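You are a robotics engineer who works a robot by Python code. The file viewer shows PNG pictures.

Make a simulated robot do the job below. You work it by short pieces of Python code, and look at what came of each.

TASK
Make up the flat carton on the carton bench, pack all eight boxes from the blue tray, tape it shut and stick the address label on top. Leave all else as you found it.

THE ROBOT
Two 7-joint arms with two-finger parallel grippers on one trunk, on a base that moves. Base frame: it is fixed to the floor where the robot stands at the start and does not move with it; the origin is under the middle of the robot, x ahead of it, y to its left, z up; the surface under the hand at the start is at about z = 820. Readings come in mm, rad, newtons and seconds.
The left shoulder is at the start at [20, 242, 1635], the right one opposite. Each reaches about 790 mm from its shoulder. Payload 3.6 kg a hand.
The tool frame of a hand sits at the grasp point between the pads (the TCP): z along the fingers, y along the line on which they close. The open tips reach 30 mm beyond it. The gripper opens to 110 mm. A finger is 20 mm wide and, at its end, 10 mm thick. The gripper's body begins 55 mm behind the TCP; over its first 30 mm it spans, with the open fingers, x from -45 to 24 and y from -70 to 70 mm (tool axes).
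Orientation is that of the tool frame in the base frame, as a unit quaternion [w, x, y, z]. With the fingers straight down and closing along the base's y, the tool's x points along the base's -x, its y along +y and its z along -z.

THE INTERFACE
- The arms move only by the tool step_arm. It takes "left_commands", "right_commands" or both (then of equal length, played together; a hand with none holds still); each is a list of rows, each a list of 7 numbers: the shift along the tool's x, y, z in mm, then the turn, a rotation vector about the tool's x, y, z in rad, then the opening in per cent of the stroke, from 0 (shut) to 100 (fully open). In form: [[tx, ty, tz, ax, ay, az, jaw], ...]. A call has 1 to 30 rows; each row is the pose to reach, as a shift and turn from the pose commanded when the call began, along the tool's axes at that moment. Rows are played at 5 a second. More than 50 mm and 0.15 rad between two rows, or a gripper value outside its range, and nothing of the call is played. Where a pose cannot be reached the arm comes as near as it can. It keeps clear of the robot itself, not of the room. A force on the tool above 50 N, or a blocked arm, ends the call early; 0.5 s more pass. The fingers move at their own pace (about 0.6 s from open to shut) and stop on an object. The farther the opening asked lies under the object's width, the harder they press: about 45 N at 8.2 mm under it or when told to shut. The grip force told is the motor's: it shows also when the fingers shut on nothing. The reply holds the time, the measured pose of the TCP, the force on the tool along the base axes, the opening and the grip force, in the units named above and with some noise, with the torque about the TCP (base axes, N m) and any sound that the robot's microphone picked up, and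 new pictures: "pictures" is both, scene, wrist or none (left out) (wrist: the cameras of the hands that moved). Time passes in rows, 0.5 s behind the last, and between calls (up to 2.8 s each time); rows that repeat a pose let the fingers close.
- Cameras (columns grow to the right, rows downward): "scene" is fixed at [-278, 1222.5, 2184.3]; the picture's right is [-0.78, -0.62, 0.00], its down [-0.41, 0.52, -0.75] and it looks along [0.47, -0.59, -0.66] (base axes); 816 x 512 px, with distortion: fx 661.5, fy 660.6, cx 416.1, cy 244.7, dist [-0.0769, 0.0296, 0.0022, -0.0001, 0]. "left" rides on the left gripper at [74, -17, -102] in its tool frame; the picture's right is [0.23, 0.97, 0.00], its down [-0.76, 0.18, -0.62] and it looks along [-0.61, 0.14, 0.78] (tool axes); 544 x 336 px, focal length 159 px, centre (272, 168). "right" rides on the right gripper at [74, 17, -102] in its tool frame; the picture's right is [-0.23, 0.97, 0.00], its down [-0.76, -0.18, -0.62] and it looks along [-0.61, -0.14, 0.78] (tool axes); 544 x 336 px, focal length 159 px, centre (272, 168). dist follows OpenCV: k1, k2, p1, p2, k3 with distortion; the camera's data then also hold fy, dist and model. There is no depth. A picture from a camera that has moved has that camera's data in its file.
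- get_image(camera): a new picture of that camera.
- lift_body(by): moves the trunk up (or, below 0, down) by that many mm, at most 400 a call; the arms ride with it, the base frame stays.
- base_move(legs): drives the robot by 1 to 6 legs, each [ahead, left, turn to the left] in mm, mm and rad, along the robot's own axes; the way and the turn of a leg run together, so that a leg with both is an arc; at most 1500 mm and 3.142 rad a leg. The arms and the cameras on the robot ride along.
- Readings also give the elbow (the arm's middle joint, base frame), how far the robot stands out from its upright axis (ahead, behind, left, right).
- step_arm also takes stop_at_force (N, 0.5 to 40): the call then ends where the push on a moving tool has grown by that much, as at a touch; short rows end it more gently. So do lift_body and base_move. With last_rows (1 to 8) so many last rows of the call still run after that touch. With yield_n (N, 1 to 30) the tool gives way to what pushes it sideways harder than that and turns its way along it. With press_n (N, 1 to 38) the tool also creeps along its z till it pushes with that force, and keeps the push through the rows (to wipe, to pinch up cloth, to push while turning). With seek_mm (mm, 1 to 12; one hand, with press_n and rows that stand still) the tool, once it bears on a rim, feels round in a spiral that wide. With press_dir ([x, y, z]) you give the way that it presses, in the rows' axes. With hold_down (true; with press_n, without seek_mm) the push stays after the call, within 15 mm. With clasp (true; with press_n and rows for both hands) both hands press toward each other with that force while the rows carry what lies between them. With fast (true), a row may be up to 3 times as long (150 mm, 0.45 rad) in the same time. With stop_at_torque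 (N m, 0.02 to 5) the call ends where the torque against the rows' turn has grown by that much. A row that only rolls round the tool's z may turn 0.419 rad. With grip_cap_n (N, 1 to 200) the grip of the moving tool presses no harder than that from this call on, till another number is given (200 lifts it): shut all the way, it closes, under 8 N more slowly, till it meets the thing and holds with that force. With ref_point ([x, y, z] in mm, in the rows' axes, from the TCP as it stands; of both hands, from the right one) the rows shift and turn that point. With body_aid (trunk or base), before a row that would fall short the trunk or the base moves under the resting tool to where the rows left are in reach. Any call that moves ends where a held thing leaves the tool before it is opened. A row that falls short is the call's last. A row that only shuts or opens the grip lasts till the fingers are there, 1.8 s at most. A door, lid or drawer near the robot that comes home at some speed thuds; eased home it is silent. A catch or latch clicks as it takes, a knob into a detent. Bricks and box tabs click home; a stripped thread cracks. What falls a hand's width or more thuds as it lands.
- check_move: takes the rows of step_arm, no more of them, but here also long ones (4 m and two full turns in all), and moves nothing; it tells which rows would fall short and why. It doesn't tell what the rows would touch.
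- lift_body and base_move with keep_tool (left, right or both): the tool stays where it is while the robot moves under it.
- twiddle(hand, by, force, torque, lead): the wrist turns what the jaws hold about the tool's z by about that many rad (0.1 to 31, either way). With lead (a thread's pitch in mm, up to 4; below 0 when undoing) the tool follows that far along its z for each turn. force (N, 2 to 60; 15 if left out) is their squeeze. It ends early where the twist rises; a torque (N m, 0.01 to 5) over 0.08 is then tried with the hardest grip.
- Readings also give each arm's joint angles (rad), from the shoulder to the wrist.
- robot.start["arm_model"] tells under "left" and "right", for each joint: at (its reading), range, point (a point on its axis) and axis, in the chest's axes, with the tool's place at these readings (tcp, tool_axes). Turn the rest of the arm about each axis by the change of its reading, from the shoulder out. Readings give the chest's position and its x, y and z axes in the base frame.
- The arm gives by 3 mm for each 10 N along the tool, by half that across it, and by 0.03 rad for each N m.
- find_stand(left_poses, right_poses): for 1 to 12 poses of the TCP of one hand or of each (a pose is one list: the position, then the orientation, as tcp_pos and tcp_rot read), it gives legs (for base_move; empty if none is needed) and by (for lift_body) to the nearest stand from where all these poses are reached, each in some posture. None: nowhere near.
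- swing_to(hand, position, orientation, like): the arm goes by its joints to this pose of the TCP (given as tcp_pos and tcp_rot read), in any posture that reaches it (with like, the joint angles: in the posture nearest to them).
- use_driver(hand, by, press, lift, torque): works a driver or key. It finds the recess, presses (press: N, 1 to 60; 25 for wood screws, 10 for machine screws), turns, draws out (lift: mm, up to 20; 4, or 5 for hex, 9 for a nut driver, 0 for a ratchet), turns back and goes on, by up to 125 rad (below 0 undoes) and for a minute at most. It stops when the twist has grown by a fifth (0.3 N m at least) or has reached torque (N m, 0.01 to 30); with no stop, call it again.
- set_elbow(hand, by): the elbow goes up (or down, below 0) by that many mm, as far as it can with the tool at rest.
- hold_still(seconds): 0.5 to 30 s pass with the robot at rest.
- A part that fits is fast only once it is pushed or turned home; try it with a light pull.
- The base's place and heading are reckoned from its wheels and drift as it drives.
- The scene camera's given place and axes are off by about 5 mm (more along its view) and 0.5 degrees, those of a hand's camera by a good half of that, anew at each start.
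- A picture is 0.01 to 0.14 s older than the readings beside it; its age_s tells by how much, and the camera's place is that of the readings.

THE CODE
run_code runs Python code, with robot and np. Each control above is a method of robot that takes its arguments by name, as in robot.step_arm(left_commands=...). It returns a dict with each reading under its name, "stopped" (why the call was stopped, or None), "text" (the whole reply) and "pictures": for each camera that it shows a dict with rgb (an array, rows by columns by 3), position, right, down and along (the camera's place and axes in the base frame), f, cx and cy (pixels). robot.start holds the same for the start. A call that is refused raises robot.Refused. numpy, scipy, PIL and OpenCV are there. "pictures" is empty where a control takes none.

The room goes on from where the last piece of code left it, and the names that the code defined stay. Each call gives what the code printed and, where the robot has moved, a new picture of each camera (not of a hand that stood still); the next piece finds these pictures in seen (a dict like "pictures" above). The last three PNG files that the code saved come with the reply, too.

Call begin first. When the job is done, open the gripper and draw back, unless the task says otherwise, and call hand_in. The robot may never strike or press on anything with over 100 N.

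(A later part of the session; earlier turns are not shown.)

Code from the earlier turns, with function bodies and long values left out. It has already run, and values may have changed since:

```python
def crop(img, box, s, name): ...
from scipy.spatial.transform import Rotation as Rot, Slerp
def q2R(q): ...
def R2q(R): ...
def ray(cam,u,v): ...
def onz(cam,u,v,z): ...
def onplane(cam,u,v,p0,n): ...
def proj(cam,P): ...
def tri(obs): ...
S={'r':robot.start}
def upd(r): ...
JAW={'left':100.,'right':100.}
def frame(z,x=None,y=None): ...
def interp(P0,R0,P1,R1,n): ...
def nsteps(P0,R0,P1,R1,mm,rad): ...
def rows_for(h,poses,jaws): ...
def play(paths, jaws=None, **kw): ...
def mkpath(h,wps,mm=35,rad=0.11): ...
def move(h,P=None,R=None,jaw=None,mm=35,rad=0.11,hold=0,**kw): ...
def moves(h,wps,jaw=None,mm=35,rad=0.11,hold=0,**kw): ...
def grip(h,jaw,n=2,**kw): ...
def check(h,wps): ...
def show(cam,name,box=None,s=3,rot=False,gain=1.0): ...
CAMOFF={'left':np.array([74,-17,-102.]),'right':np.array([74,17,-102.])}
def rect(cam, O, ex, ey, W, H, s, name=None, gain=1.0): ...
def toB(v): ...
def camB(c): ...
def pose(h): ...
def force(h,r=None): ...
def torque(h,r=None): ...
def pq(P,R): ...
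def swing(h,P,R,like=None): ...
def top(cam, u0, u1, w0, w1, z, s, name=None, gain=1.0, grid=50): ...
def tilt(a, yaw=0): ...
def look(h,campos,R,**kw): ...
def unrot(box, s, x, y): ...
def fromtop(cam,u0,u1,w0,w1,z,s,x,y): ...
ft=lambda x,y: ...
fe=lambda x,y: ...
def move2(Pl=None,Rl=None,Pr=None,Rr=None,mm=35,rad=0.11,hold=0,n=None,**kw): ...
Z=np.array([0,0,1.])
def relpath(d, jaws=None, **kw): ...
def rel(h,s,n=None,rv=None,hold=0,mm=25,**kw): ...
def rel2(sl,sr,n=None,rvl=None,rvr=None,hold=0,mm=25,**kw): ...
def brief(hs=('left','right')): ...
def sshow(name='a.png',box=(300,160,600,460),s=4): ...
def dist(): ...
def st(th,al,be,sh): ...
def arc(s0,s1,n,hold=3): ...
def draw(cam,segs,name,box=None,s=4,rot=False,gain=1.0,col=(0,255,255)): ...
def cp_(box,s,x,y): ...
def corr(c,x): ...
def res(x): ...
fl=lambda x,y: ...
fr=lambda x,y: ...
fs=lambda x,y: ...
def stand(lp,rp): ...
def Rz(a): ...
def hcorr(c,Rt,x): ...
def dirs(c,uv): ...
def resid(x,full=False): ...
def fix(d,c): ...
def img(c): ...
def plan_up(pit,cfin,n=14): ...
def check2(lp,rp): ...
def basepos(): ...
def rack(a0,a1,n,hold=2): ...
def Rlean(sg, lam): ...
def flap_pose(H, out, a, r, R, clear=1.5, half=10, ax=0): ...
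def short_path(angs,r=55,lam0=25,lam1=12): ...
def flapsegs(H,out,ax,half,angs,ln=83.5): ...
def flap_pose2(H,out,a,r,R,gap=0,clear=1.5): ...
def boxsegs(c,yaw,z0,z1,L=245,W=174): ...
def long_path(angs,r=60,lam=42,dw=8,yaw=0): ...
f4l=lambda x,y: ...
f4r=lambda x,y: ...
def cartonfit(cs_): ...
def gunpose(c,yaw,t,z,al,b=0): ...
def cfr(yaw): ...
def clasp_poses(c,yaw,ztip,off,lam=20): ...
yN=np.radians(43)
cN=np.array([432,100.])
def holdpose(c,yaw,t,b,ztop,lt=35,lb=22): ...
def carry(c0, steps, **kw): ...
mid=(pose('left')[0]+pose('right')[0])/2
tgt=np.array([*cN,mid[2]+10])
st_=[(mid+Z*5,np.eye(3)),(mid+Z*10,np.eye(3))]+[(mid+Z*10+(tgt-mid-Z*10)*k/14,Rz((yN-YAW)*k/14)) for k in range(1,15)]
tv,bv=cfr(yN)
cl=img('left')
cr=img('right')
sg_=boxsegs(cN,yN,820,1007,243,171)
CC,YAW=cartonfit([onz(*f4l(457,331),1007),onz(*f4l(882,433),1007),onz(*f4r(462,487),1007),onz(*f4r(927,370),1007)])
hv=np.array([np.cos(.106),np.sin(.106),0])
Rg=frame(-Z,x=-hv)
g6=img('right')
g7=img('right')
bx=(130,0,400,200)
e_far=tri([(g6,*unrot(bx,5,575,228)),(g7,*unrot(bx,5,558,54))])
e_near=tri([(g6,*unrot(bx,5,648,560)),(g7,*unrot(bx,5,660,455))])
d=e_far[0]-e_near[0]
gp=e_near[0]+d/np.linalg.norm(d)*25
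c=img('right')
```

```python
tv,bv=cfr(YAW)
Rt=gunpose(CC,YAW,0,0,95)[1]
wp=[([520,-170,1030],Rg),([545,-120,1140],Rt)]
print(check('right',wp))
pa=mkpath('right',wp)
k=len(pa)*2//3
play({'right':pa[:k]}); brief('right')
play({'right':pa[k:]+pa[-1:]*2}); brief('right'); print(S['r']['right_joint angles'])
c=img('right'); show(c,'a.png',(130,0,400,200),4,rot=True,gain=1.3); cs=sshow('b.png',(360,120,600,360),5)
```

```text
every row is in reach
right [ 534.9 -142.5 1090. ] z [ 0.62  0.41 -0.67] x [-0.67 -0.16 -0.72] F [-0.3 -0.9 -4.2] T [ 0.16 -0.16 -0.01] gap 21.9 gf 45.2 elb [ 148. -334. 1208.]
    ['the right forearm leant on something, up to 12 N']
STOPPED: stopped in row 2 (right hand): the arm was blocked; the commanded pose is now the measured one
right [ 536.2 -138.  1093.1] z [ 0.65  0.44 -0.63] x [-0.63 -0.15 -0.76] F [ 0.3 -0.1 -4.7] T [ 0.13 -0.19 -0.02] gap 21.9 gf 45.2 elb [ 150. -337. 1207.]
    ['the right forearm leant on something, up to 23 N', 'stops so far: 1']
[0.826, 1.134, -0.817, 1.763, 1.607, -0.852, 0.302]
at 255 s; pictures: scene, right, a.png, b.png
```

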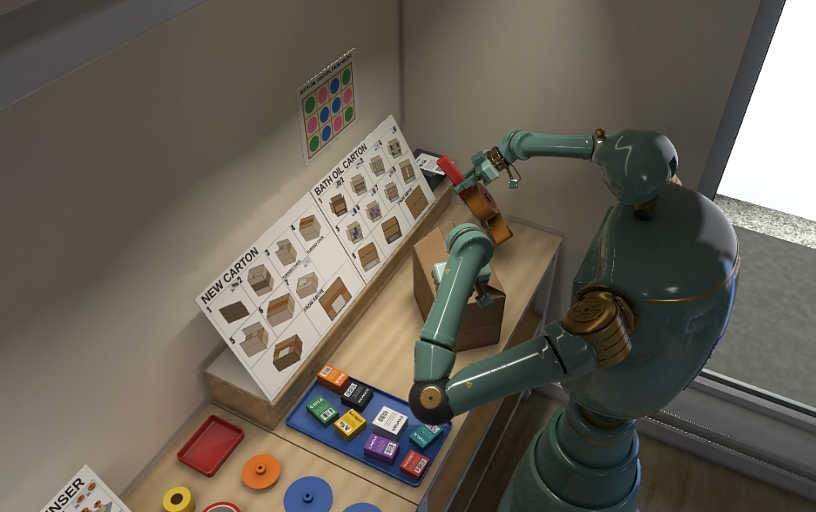

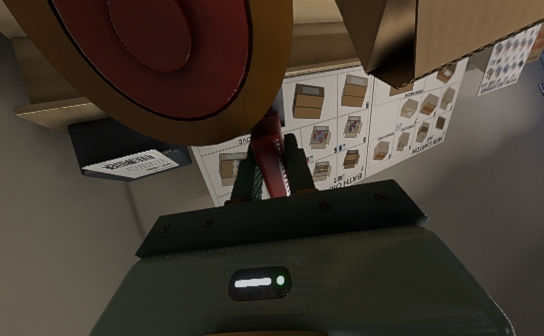

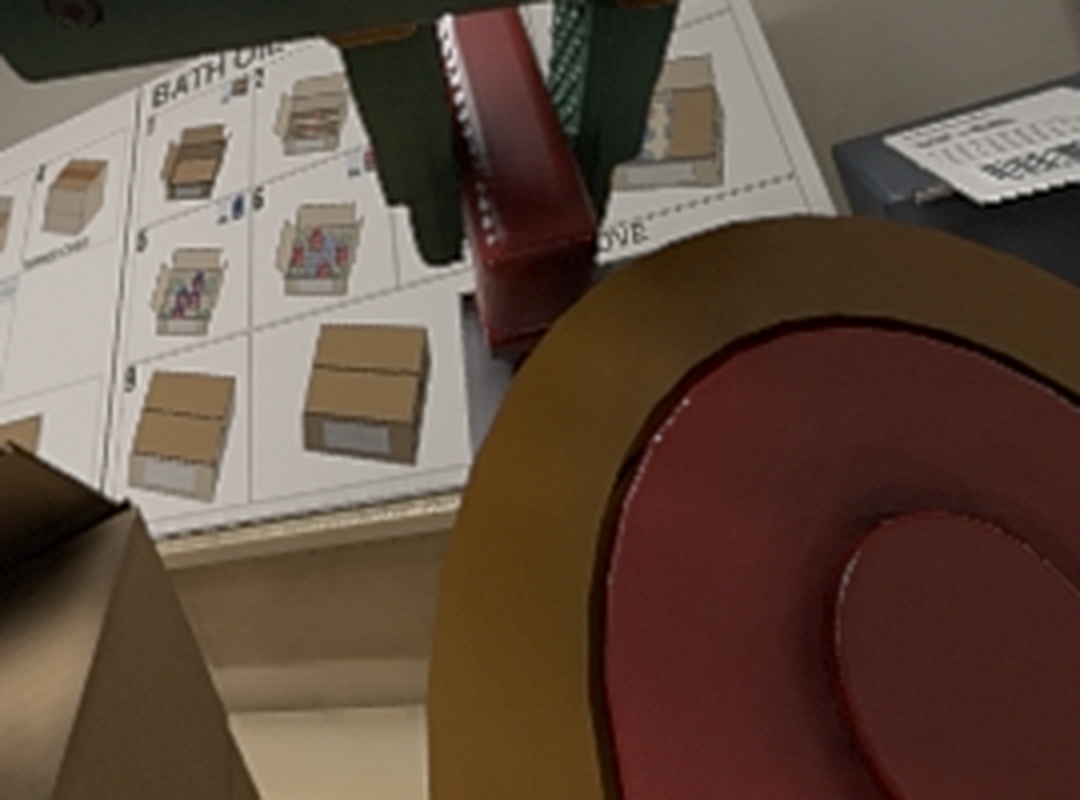

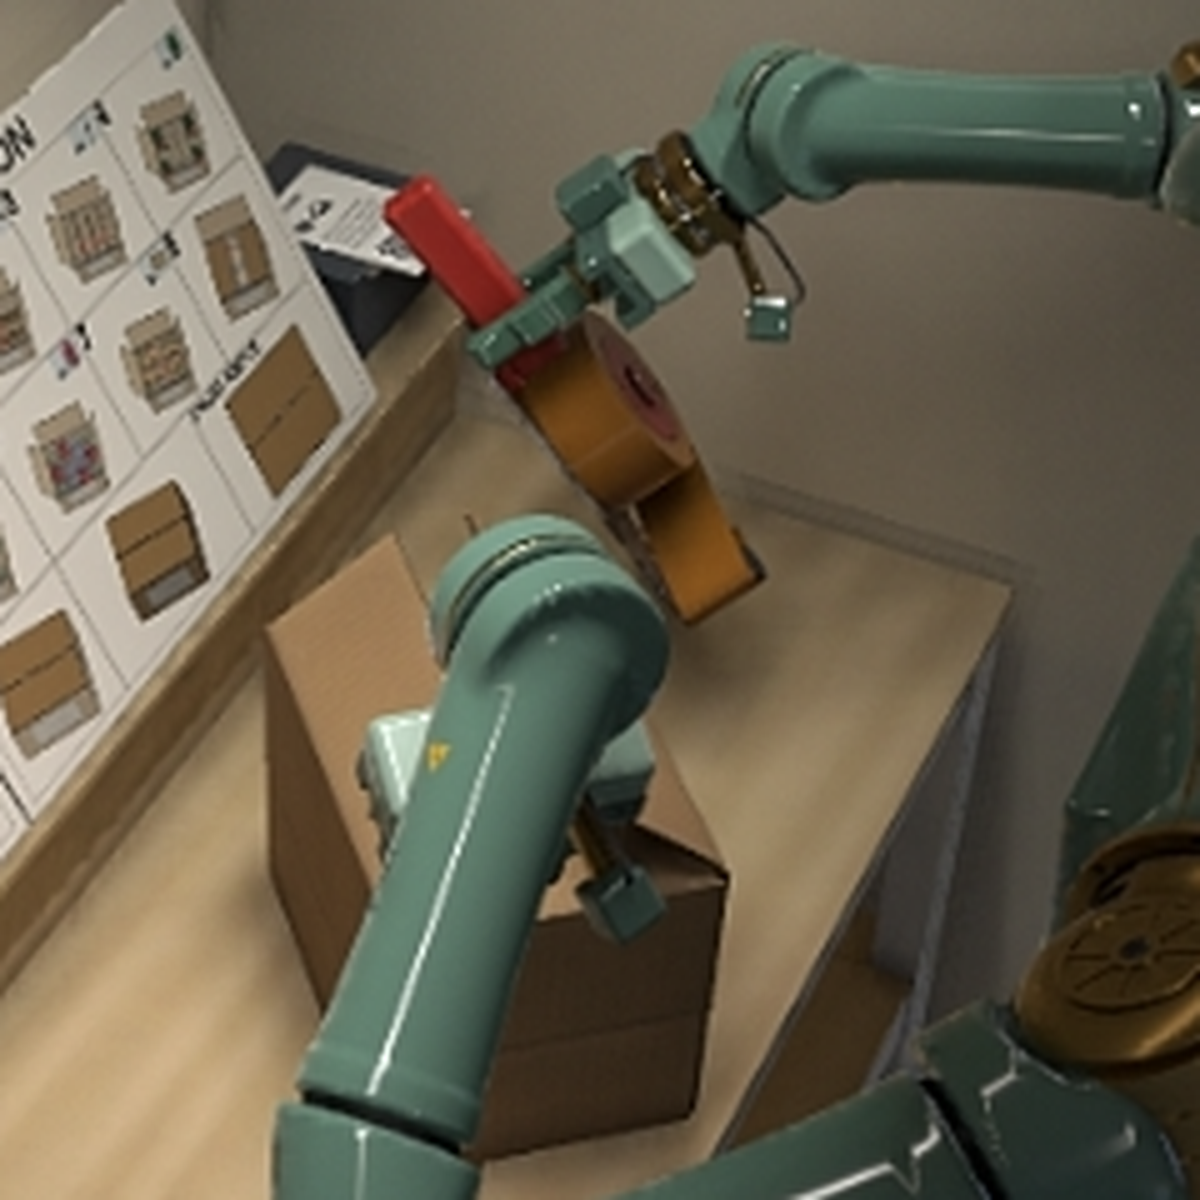

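```python
upd(robot.set_elbow(hand='right',by=-70)); brief('right')
move('left',[380,380,1200])
upd(robot.base_move(legs=[[0,65,0]],keep_tool='both')); brief(); print(basepos())
```

```text
right [ 534.9 -139.1 1093.9] z [ 0.64  0.44 -0.62] x [-0.63 -0.15 -0.76] F [ 0.3  1.3 -3.6] T [ 0.12 -0.14  0.02] gap 21.9 gf 45.2 elb [ 145. -339. 1203.]
    ['right hand out of reach, approached as far as the arm can: row 1', 'the right forearm leant on something, up to 32 N', 'stops so far: 2', 'stopped (right hand): the arm was blocked; the commanded pose is now the measured one']
left [ 380.7  380.7 1202.2] z [ 0.22 -0.25 -0.94] x [-0.64  0.69 -0.34] F [ 0.4 -0.7 -0.3] T [0.02 0.01 0.01] gap 54.9 gf 0.1 elb [ 274.  661. 1217.]
right [ 534.8 -136.5 1094.8] z [ 0.64  0.44 -0.63] x [-0.63 -0.15 -0.76] F [-0.1  0.5 -4.6] T [ 0.12 -0.14 -0.03] gap 21.9 gf 44.7 elb [ 128. -280. 1214.]
    ['the right forearm leant on something, up to 15 N', 'stops so far: 2']
(array([-18.3, 247. ]), 0.005, array([   6.,  247., 1302.]))
at 260 s; pictures: scene, left
```

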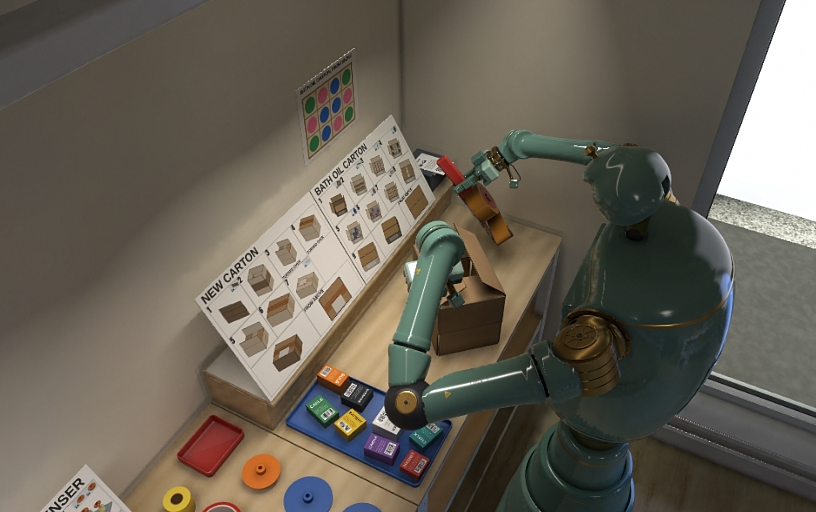

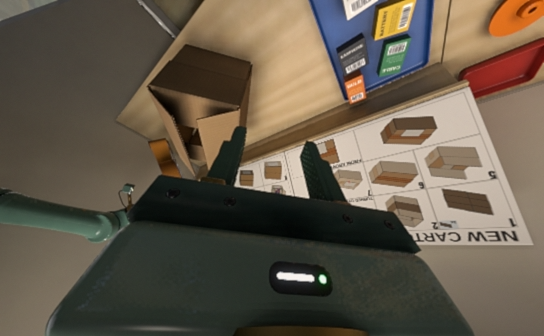

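```python
def lookat(h,campos,target,xhint,off=(-0.3,0.0)):
    # orientation so that target appears ~17 deg toward -x of tool z
    d=np.array(target,float)-np.array(campos,float); R=frame(d,x=xhint)
    R=R@Rot.from_euler('y',np.arctan(-off[0])).as_matrix()
    return np.array(campos,float)-R@CAMOFF[h],R
print(check('right',[([545,-105,1145],Rt)]))
move('right',[545,-105,1145],Rt,hold=1); brief('right'); print(S['r']['right_joint angles'])
cs=sshow('b.png',(360,120,600,360),5)
```

```text
every row is in reach
right [ 545.2 -105.7 1143.1] z [ 0.74  0.68 -0.  ] x [-0.06  0.06 -1.  ] F [ 0.1 -0.2 -4. ] T [ 0.01  0.07 -0.02] gap 21.9 gf 45.0 elb [ 117. -233. 1118.]
    ['stops so far: 2']
[0.377, 0.88, -0.159, 1.529, 2.473, -0.801, -1.012]
at 262 s; pictures: scene, right, b.png
```

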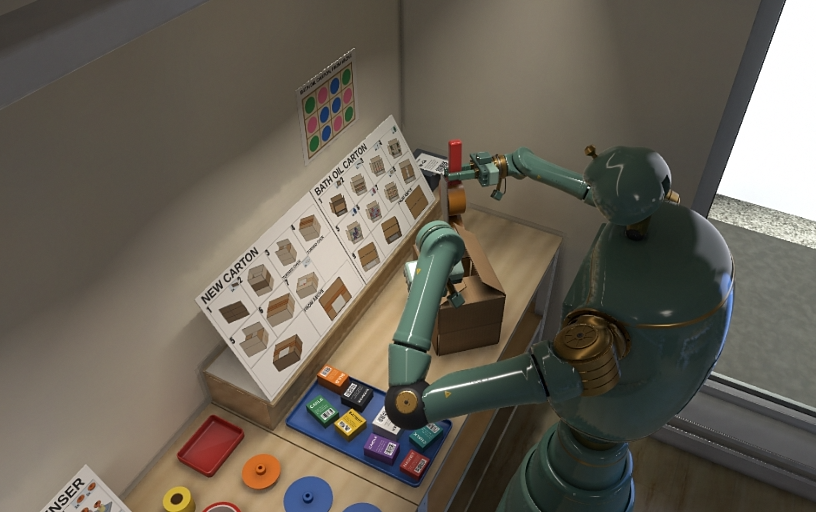

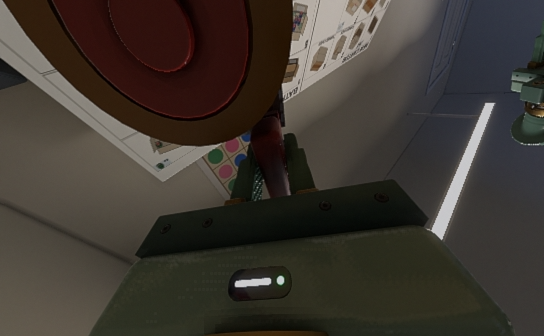

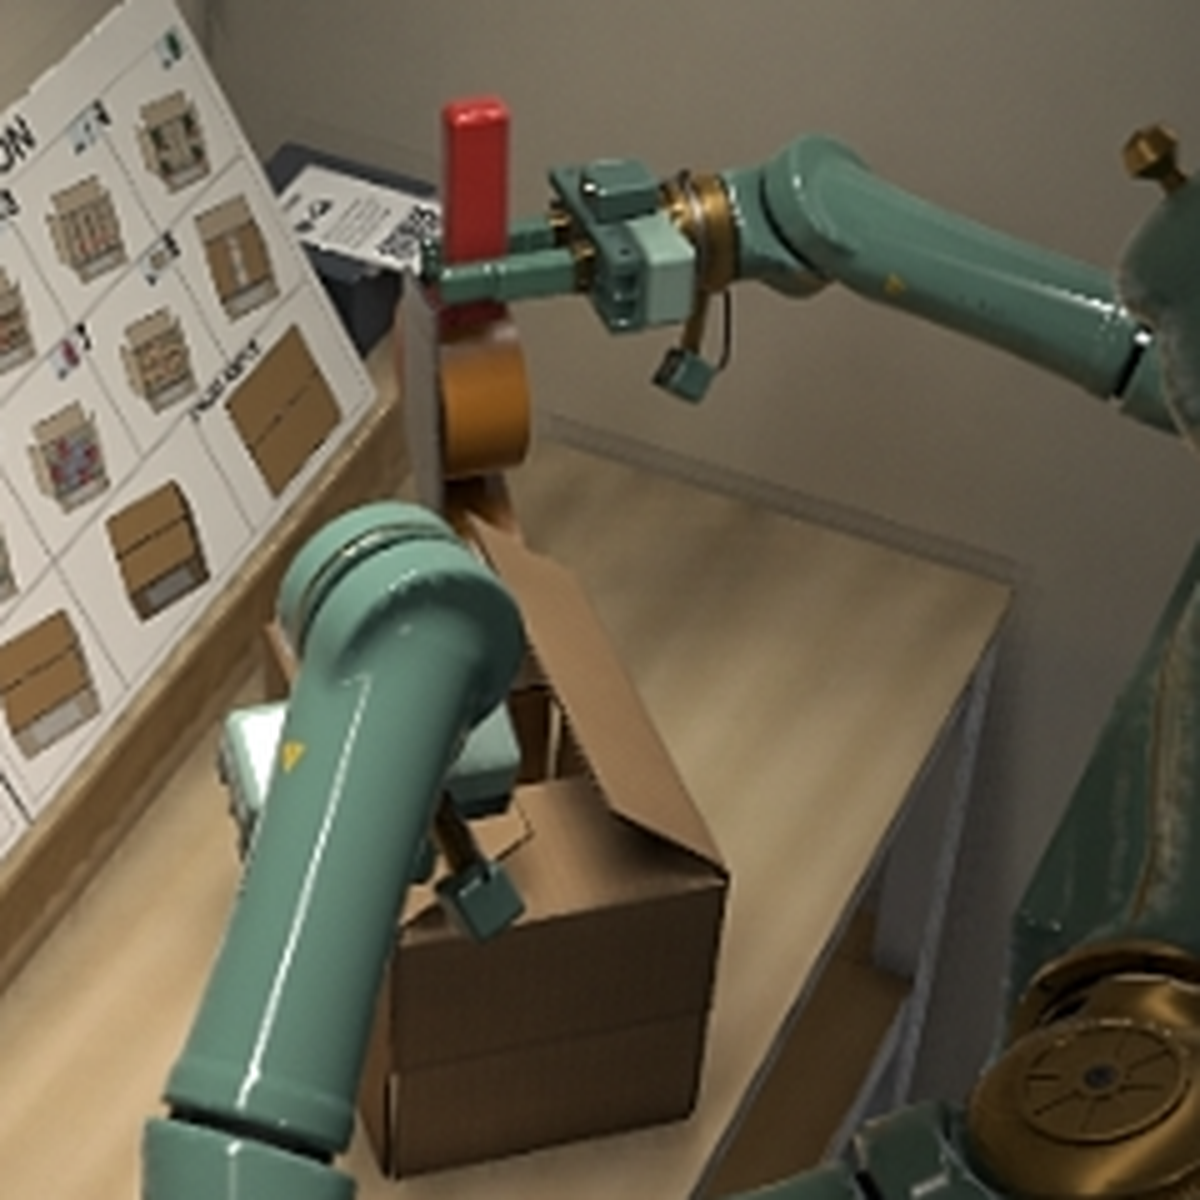

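```python
GH=dict(h=195.6,s=31.6,a=-4.3)
def gunframe():
    P,R=pose('right'); hv=-R[:,0]; av=R[:,2]; sv=np.cross(av,hv)
    return P-hv*GH['h']-sv*GH['s']-av*GH['a'],hv,sv,av
def gunsegs():
    o,hv,sv,av=gunframe(); s=[]
    for (ch,cs_,r) in ((0,0,11),(104.5,56.5,52.5)):
        for a in (-24,24):
            pts=[o+hv*(ch+r*np.cos(q))+sv*(cs_+r*np.sin(q))+av*a for q in np.linspace(0,2*np.pi,17)]
            s+=list(zip(pts[:-1],pts[1:]))
    s.append((o+hv*12+sv*24-av*24,o+hv*12+sv*24+av*24))
    return s
def gstate():
    o,hv,sv,av=gunframe(); tv,bv=cfr(YAW); d=o-np.array([CC[0],CC[1],0]); F=force('right')+Z*3.9
    print('roller t %.1f b %.1f z %.1f alpha %.1f | F t %.1f b %.1f z %.1f | Tb %.2f gap %.1f'%(d@tv,d@bv,o[2],np.degrees(np.arctan2(hv[2],hv@tv)),F@tv,F@bv,F[2],torque('right')@bv,S['r']['right_finger_gap']),'elbR',toB(S['r']['right_elbow']).round(0))
c3=np.array([CC[0],CC[1],0])
p1=gunpose(CC,YAW,-180,1000,95,b=-30); p2=gunpose(CC,YAW,-170,1100,95)
print(check('right',[p1,p2]))
moves('right',[p1,p2]); gstate()
o=gunframe()[0]
Pl,Rl=lookat('left',o+tv*200+bv*40+Z*85,o,-Z)
print(Pl,Rl[:,2],check('left',[(Pl,Rl)]))
```

```text
every row is in reach
roller t -167.2 b 0.3 z 1102.8 alpha 95.1 | F t 0.5 b 0.0 z 0.3 | Tb 0.08 gap 21.9 elbR [ 174. -253. 1197.]
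[ 522.968   55.095 1180.386] [ 0.401 -0.662 -0.634] every row is in reach
at 264 s; pictures: scene, right
```

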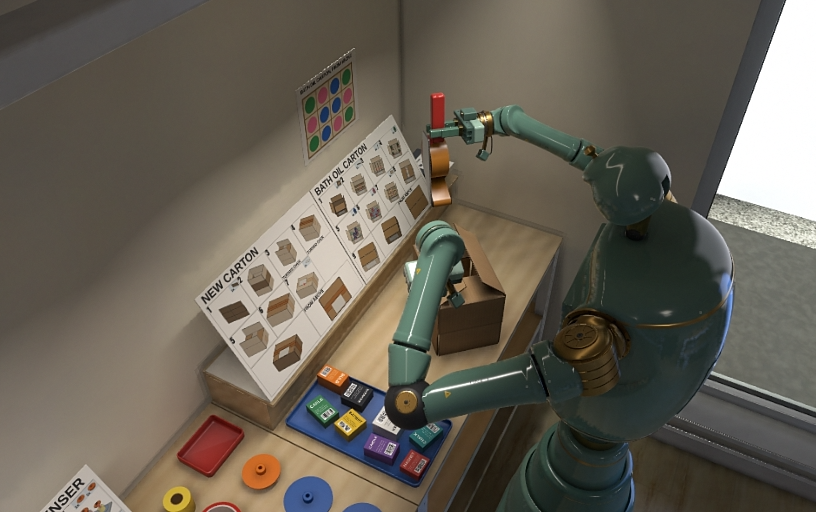

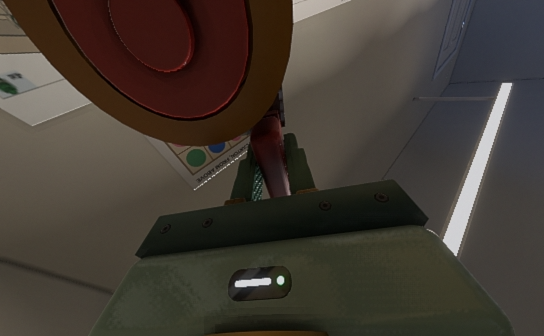

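```python
Pl,Rl=lookat('left',o+tv*225+bv*40+Z*85,o,-Z)
move('left',Pl,Rl,hold=1); brief('left')
cl=img('left'); cs=img('scene')
draw(cl,gunsegs(),'a.png',(180,20,380,190),6,rot=True,gain=1.3)
draw(cs,gunsegs(),'b.png',(400,80,500,220),7)
```

```text
left [ 506.2   78.7 1183. ] z [ 0.43 -0.67 -0.61] x [-0.33  0.51 -0.8 ] F [-0.3  0.6 -0.1] T [ 0.01 -0.02  0.04] gap 54.9 gf 0.1 elb [ 280.  403. 1141.]
    ['stops so far: 2']
at 267 s; pictures: scene, left, a.png, b.png
```

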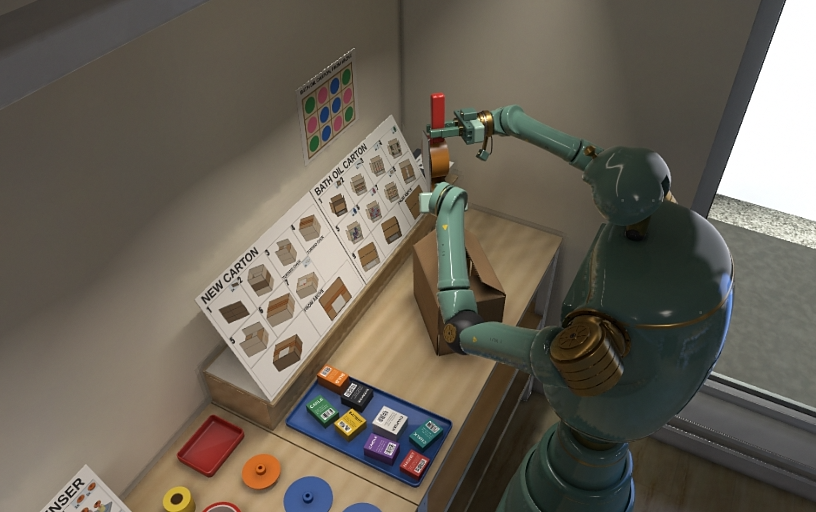

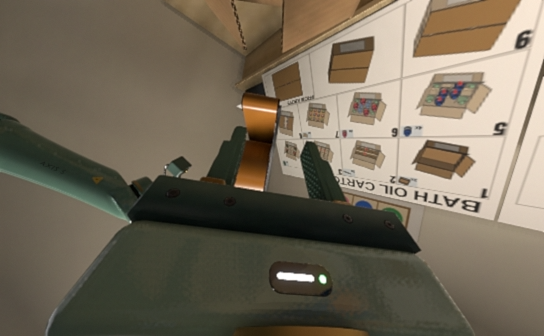

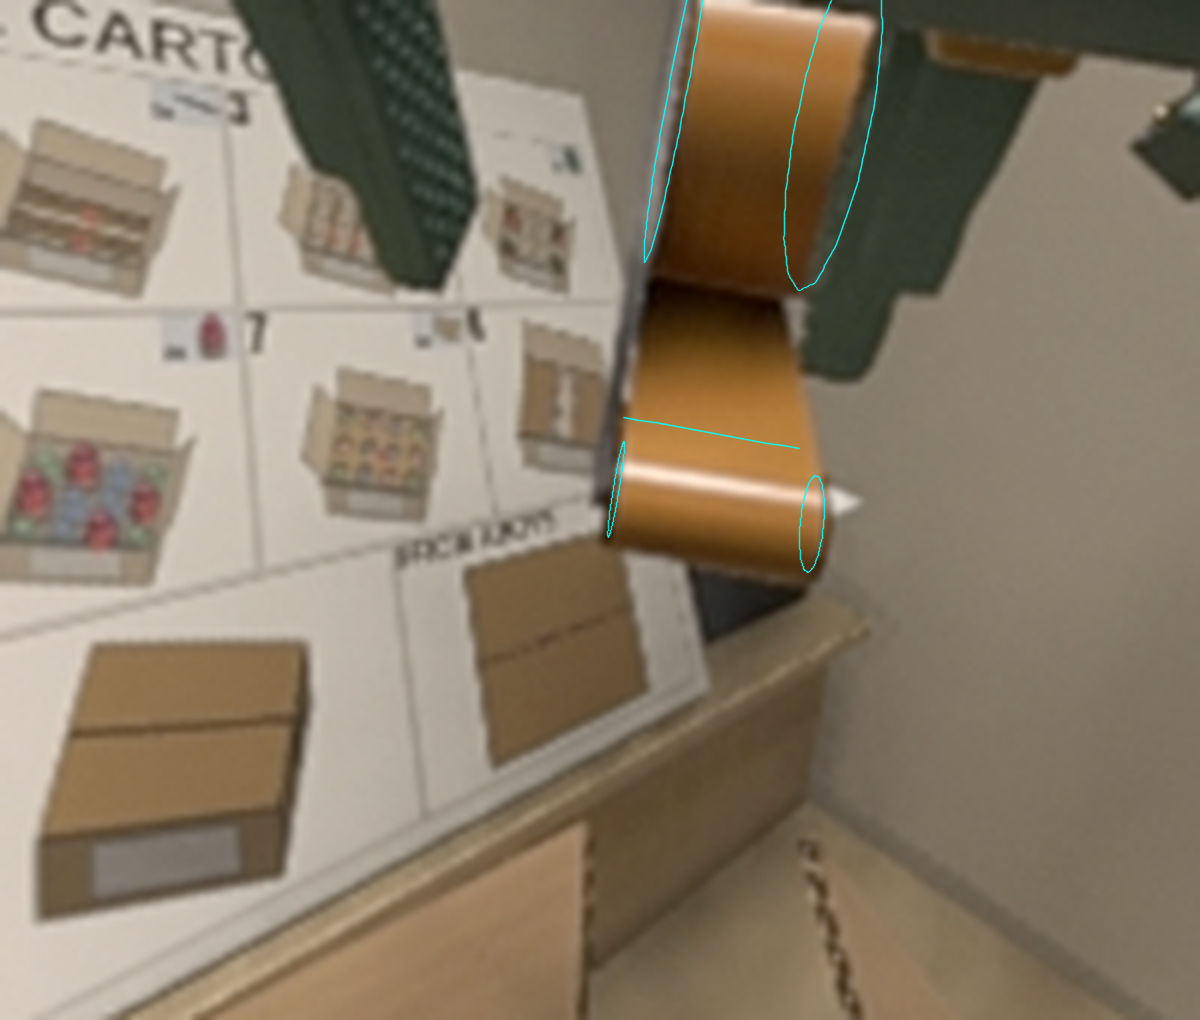

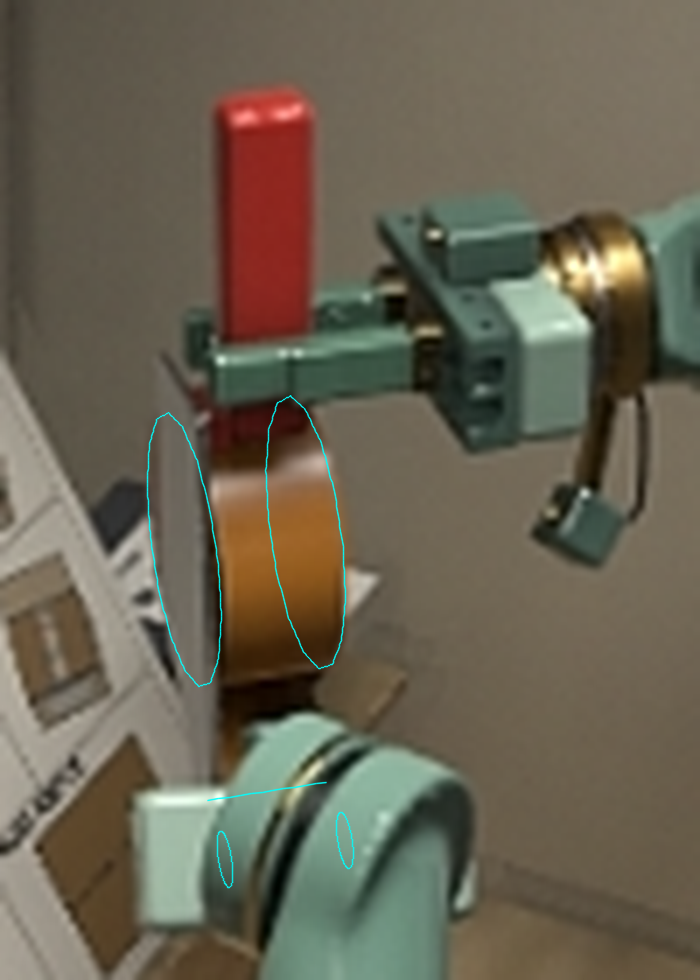

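```python
GH['h']=197.
def straddle(t,ztip,lean=38,b=0):
    tv,bv=cfr(YAW); R=Rz(YAW)@Rlean(1,np.radians(lean))
    return np.array([CC[0],CC[1],0])+tv*t+bv*b+Z*ztip-R@np.array([10,0,30.]),R
upd(robot.lift_body(by=30,keep_tool='both'))
s0=straddle(65,1075)
print(check('left',[(s0[0]+Z*40,s0[1]),s0,straddle(65,1008)]))
moves('left',[(s0[0]+Z*50,s0[1]),s0],jaw=58,hold=1); brief('left')
cl=img('left')
sg_=boxsegs(CC,YAW,904,1007,243,171)
draw(cl,sg_,'a.png',(0,0,544,200),3,rot=True,gain=1.3)
```

```text
every row is in reach
left [ 385.8  158.1 1101.4] z [ 0.42 -0.46 -0.78] x [-0.53  0.58 -0.62] F [-0.6 -0.3  0.8] T [-0.   -0.02 -0.02] gap 63.4 gf 0.2 elb [ 216.  466. 1088.]
    ['stops so far: 2']
at 270 s; pictures: scene, left, a.png
```

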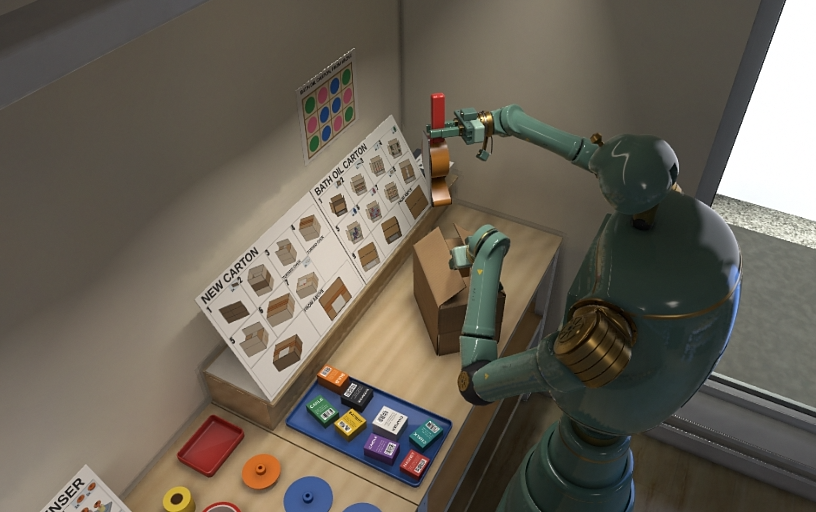

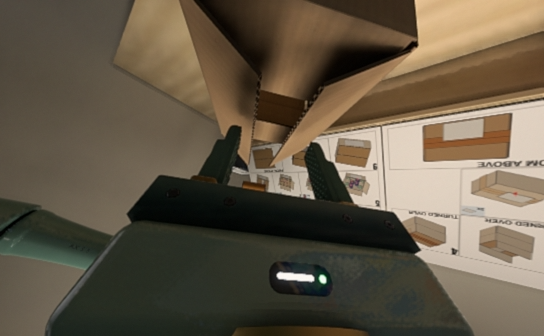

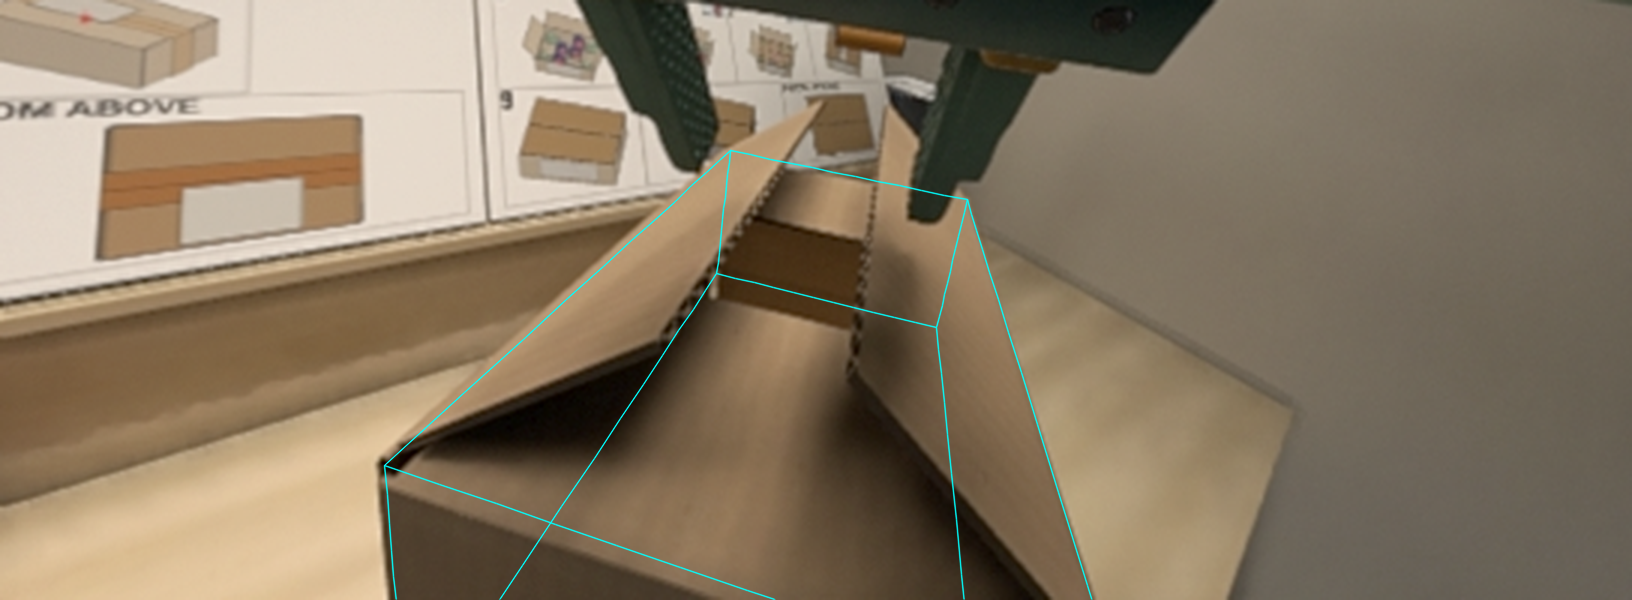

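```python
def lstate():
    P,R=pose('left'); tv,bv=cfr(YAW); e=P+R@np.array([10,0,30.]); d=e-np.array([CC[0],CC[1],0]); F=force('left')
    print('L edge t %.1f b %.1f z %.1f | F t %.1f b %.1f z %.1f gap %.1f'%(d@tv,d@bv,e[2],F@tv,F@bv,F[2],S['r']['left_finger_gap']),'elbL',toB(S['r']['left_elbow']).round(0))
zs=[1060,1050,1042,1034,1026,1020,1020,1020]; js=[58,58,52,46,42,40,40,40]
play({'left':[straddle(65,z) for z in zs]},{'left':js}); lstate()
for i in range(5):
    rel('left',[0,0,-3],n=2,hold=3); lstate()
    if force('left')[2]>13: break
cl=img('left'); draw(cl,sg_,'a.png',(0,0,544,200),3,rot=True,gain=1.3); cs=sshow('b.png',(360,160,560,370),5)
```

```text
L edge t 67.4 b -1.5 z 1023.7 | F t 2.3 b -0.7 z 6.3 gap 44.4 elbL [ 199.  480. 1070.]
L edge t 66.9 b -0.9 z 1022.5 | F t -1.2 b 0.0 z 7.0 gap 44.1 elbL [ 198.  479. 1071.]
L edge t 66.5 b -1.9 z 1019.3 | F t 0.4 b 0.2 z 7.5 gap 44.1 elbL [ 194.  482. 1071.]
L edge t 65.7 b -0.8 z 1016.4 | F t 0.0 b 0.9 z 7.1 gap 44.0 elbL [ 194.  484. 1070.]
L edge t 66.5 b -0.5 z 1012.7 | F t 1.2 b 0.7 z 7.0 gap 44.0 elbL [ 194.  484. 1070.]
L edge t 66.2 b -1.4 z 1010.6 | F t 2.5 b -0.3 z 8.2 gap 44.5 elbL [ 195.  483. 1068.]
at 278 s; pictures: scene, left, a.png, b.png
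```

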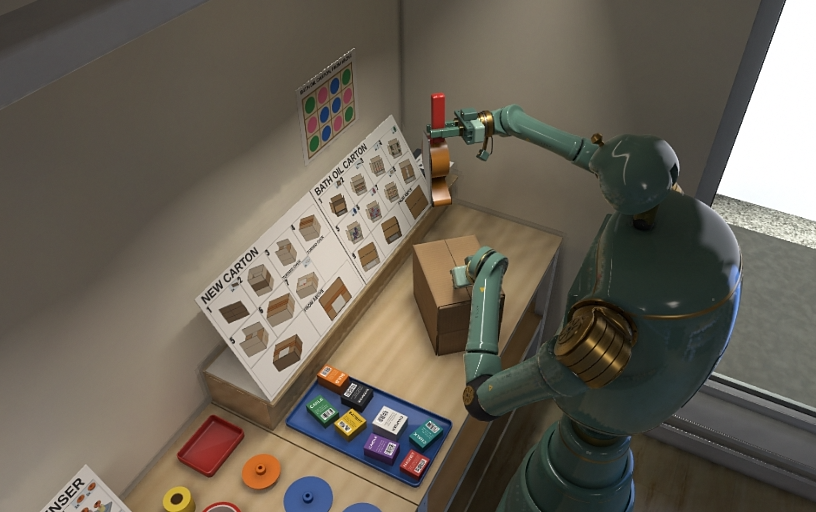

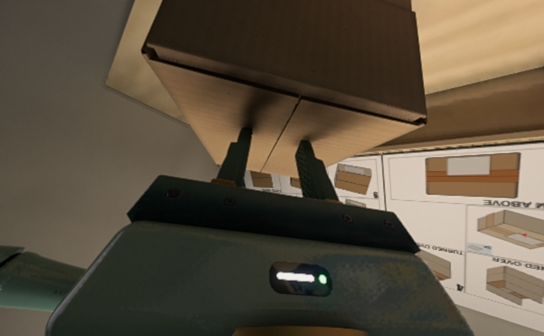

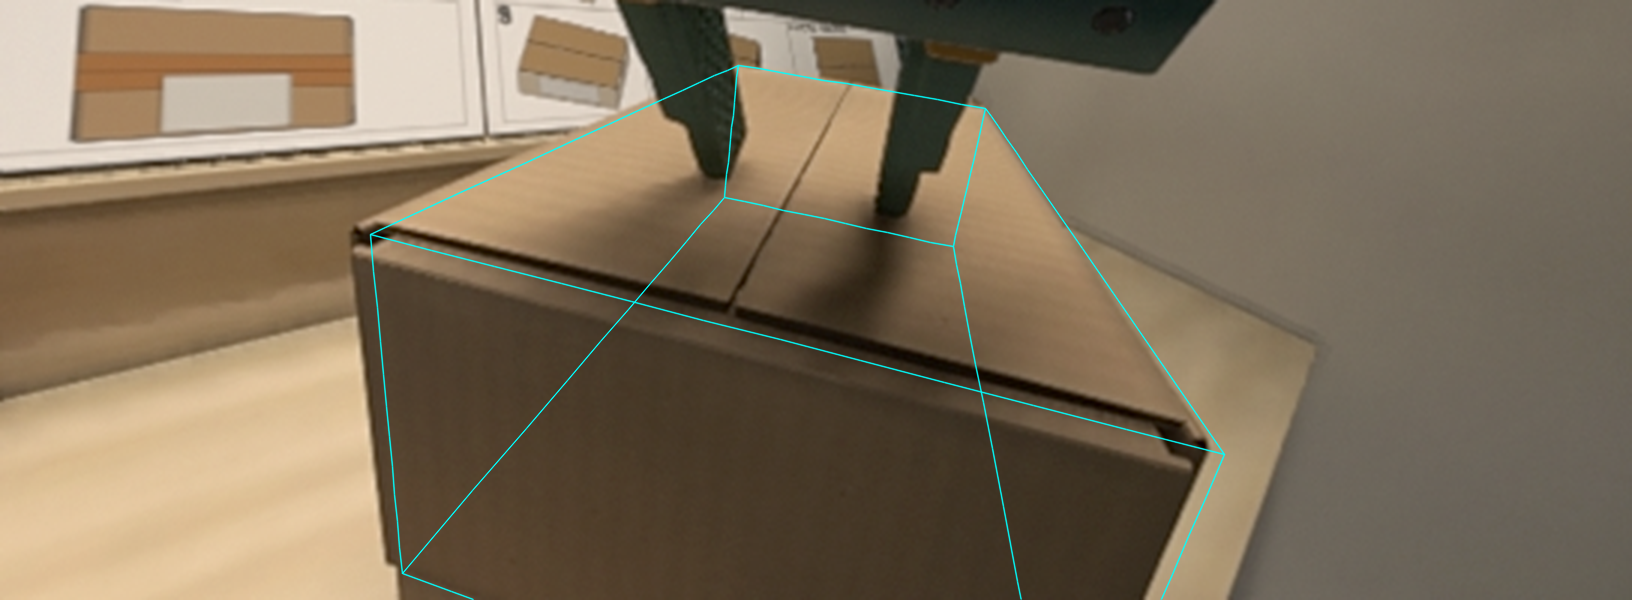

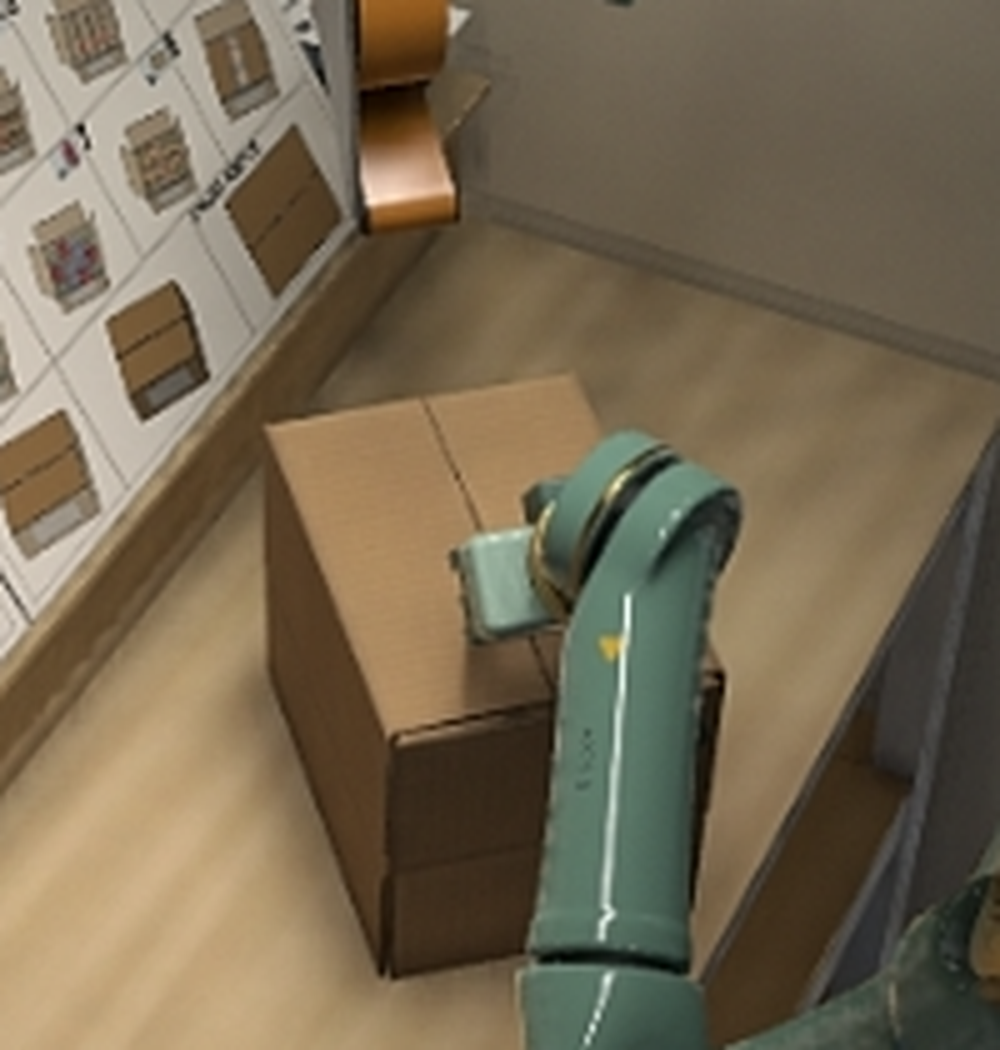

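```python
rel('left',[0,0,-3]-tv*1,n=2,hold=3); lstate()
f3l=lambda x,y:(cl,*unrot((0,0,544,200),3,x,y))
s_n=onz(*f3l(733,303),1010); s_f=onz(*f3l(851,85),1010); s_f2=onz(cs,*cp_((360,160),5,422,398),1010)
for q in (s_n,s_f,s_f2,onz(*f3l(353,230),1007),onz(*f3l(1207,441),1007),onz(cs,*cp_((360,160),5,266,427),1008),onz(cs,*cp_((360,160),5,572,373),1008)): print(((q-c3)@tv).round(1),((q-c3)@bv).round(1))
```

```text
L edge t 66.8 b -1.2 z 1009.3 | F t 1.0 b -0.8 z 9.9 gap 44.5 elbL [ 193.  482. 1066.]
118.5 3.1
-106.6 3.2
-115.9 2.0
121.5 90.0
119.5 -83.9
-116.2 89.6
-117.7 -84.7
at 279 s; pictures: scene
```

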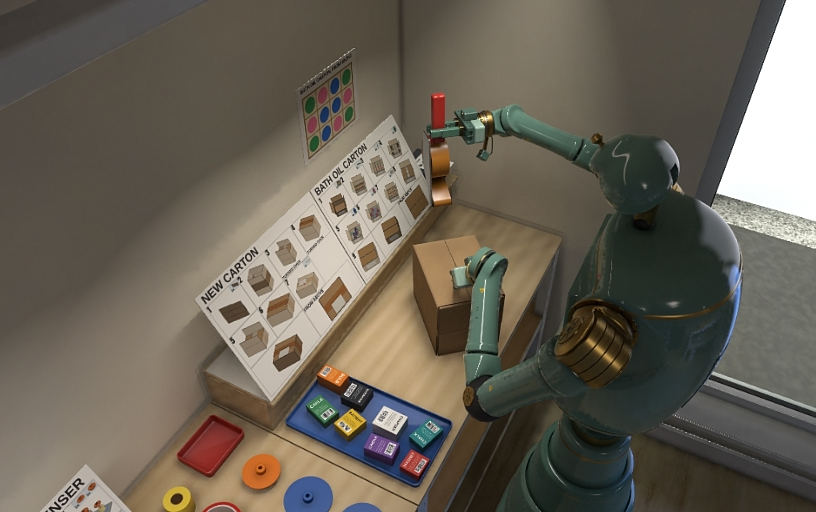

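```python
CC=CC+bv*3+tv*1; c3=np.array([CC[0],CC[1],0])
G={'cmd':None}
def gsync(): G['cmd']=pose('right')
def gplay(lst,hold=2,**kw):
    # lst of (t,z,alpha[,b]) commanded roller poses, relative to my record of the commanded pose
    P0,R0=G['cmd']; Rm=pose('right')[1]
    ps=[gunpose(CC,YAW,*a) for a in lst]; ps+=[ps[-1]]*hold
    rows=[[*map(float,R0.T@(P-P0)),*map(float,Rot.from_matrix(R0.T@R).as_rotvec()),0.0] for P,R in ps]
    r=upd(robot.step_arm(right_commands=rows,**kw)); G['cmd']=ps[-1]; G['last']=list(lst[-1])
    if r['stopped']: print('STOPPED',r['stopped']); gsync()
    ex_=[l for l in r['text'].split('\n') if not l.startswith(('left_','right_','time_s','trunk travel','robot x','stands out','chest ','left joints allow','right joints allow','stops so far'))]
    if ex_: print('  !!',ex_)
    return r
def gline(a1,n,**kw):
    a0=np.array(G['last'],float); a1=np.array(a1,float)
    return gplay([a0+(a1-a0)*k/n for k in range(1,n+1)],**kw)
wp=[gunpose(CC,YAW,*a) for a in [(-150,1050,103),(-150,962,103),(-130,962,103),(-130,1010,103),(-120,1020,95),(-30,1020,80)]]
print(check('right',wp))
moves('right',wp[:2],hold=2); gstate()
gsync(); G['last']=[-150,962,103]
gline([-140,962,103],3,hold=3); gstate()
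for t in np.arange(-137,-120,1.5):
    gline([t,962,103],1,hold=3); gstate()
    if (force('right')@tv)<-3: break
lstate(); cs=sshow('b.png',(360,160,560,370),5)
```

```text
every row is in reach
roller t -151.7 b -0.4 z 959.7 alpha 102.9 | F t 0.4 b 0.2 z 0.3 | Tb 0.04 gap 21.9 elbR [ 160. -196. 1136.]
roller t -140.5 b 2.0 z 962.8 alpha 103.0 | F t 0.1 b 0.3 z -0.1 | Tb -0.01 gap 21.9 elbR [ 150. -198. 1132.]
roller t -136.8 b 0.4 z 962.9 alpha 103.0 | F t -0.3 b -1.1 z 0.5 | Tb 0.04 gap 21.9 elbR [ 148. -202. 1134.]
roller t -136.9 b 1.0 z 962.2 alpha 102.8 | F t -0.9 b 0.0 z -0.8 | Tb -0.15 gap 21.9 elbR [ 148. -202. 1134.]
roller t -136.6 b 0.5 z 963.1 alpha 102.3 | F t -2.7 b -0.1 z -0.6 | Tb -0.42 gap 21.9 elbR [ 146. -200. 1131.]
roller t -136.6 b 0.6 z 963.1 alpha 102.2 | F t -2.5 b -0.7 z -0.2 | Tb -0.41 gap 21.9 elbR [ 150. -201. 1133.]
  !! ['heard: rip']
roller t -135.1 b 0.5 z 962.1 alpha 101.9 | F t -3.4 b 0.5 z 0.0 | Tb -0.64 gap 21.9 elbR [ 149. -203. 1131.]
L edge t 65.7 b -4.1 z 1009.3 | F t 3.2 b -1.6 z 10.9 gap 44.5 elbL [ 195.  486. 1072.]
at 287 s; pictures: scene, right, b.png
```

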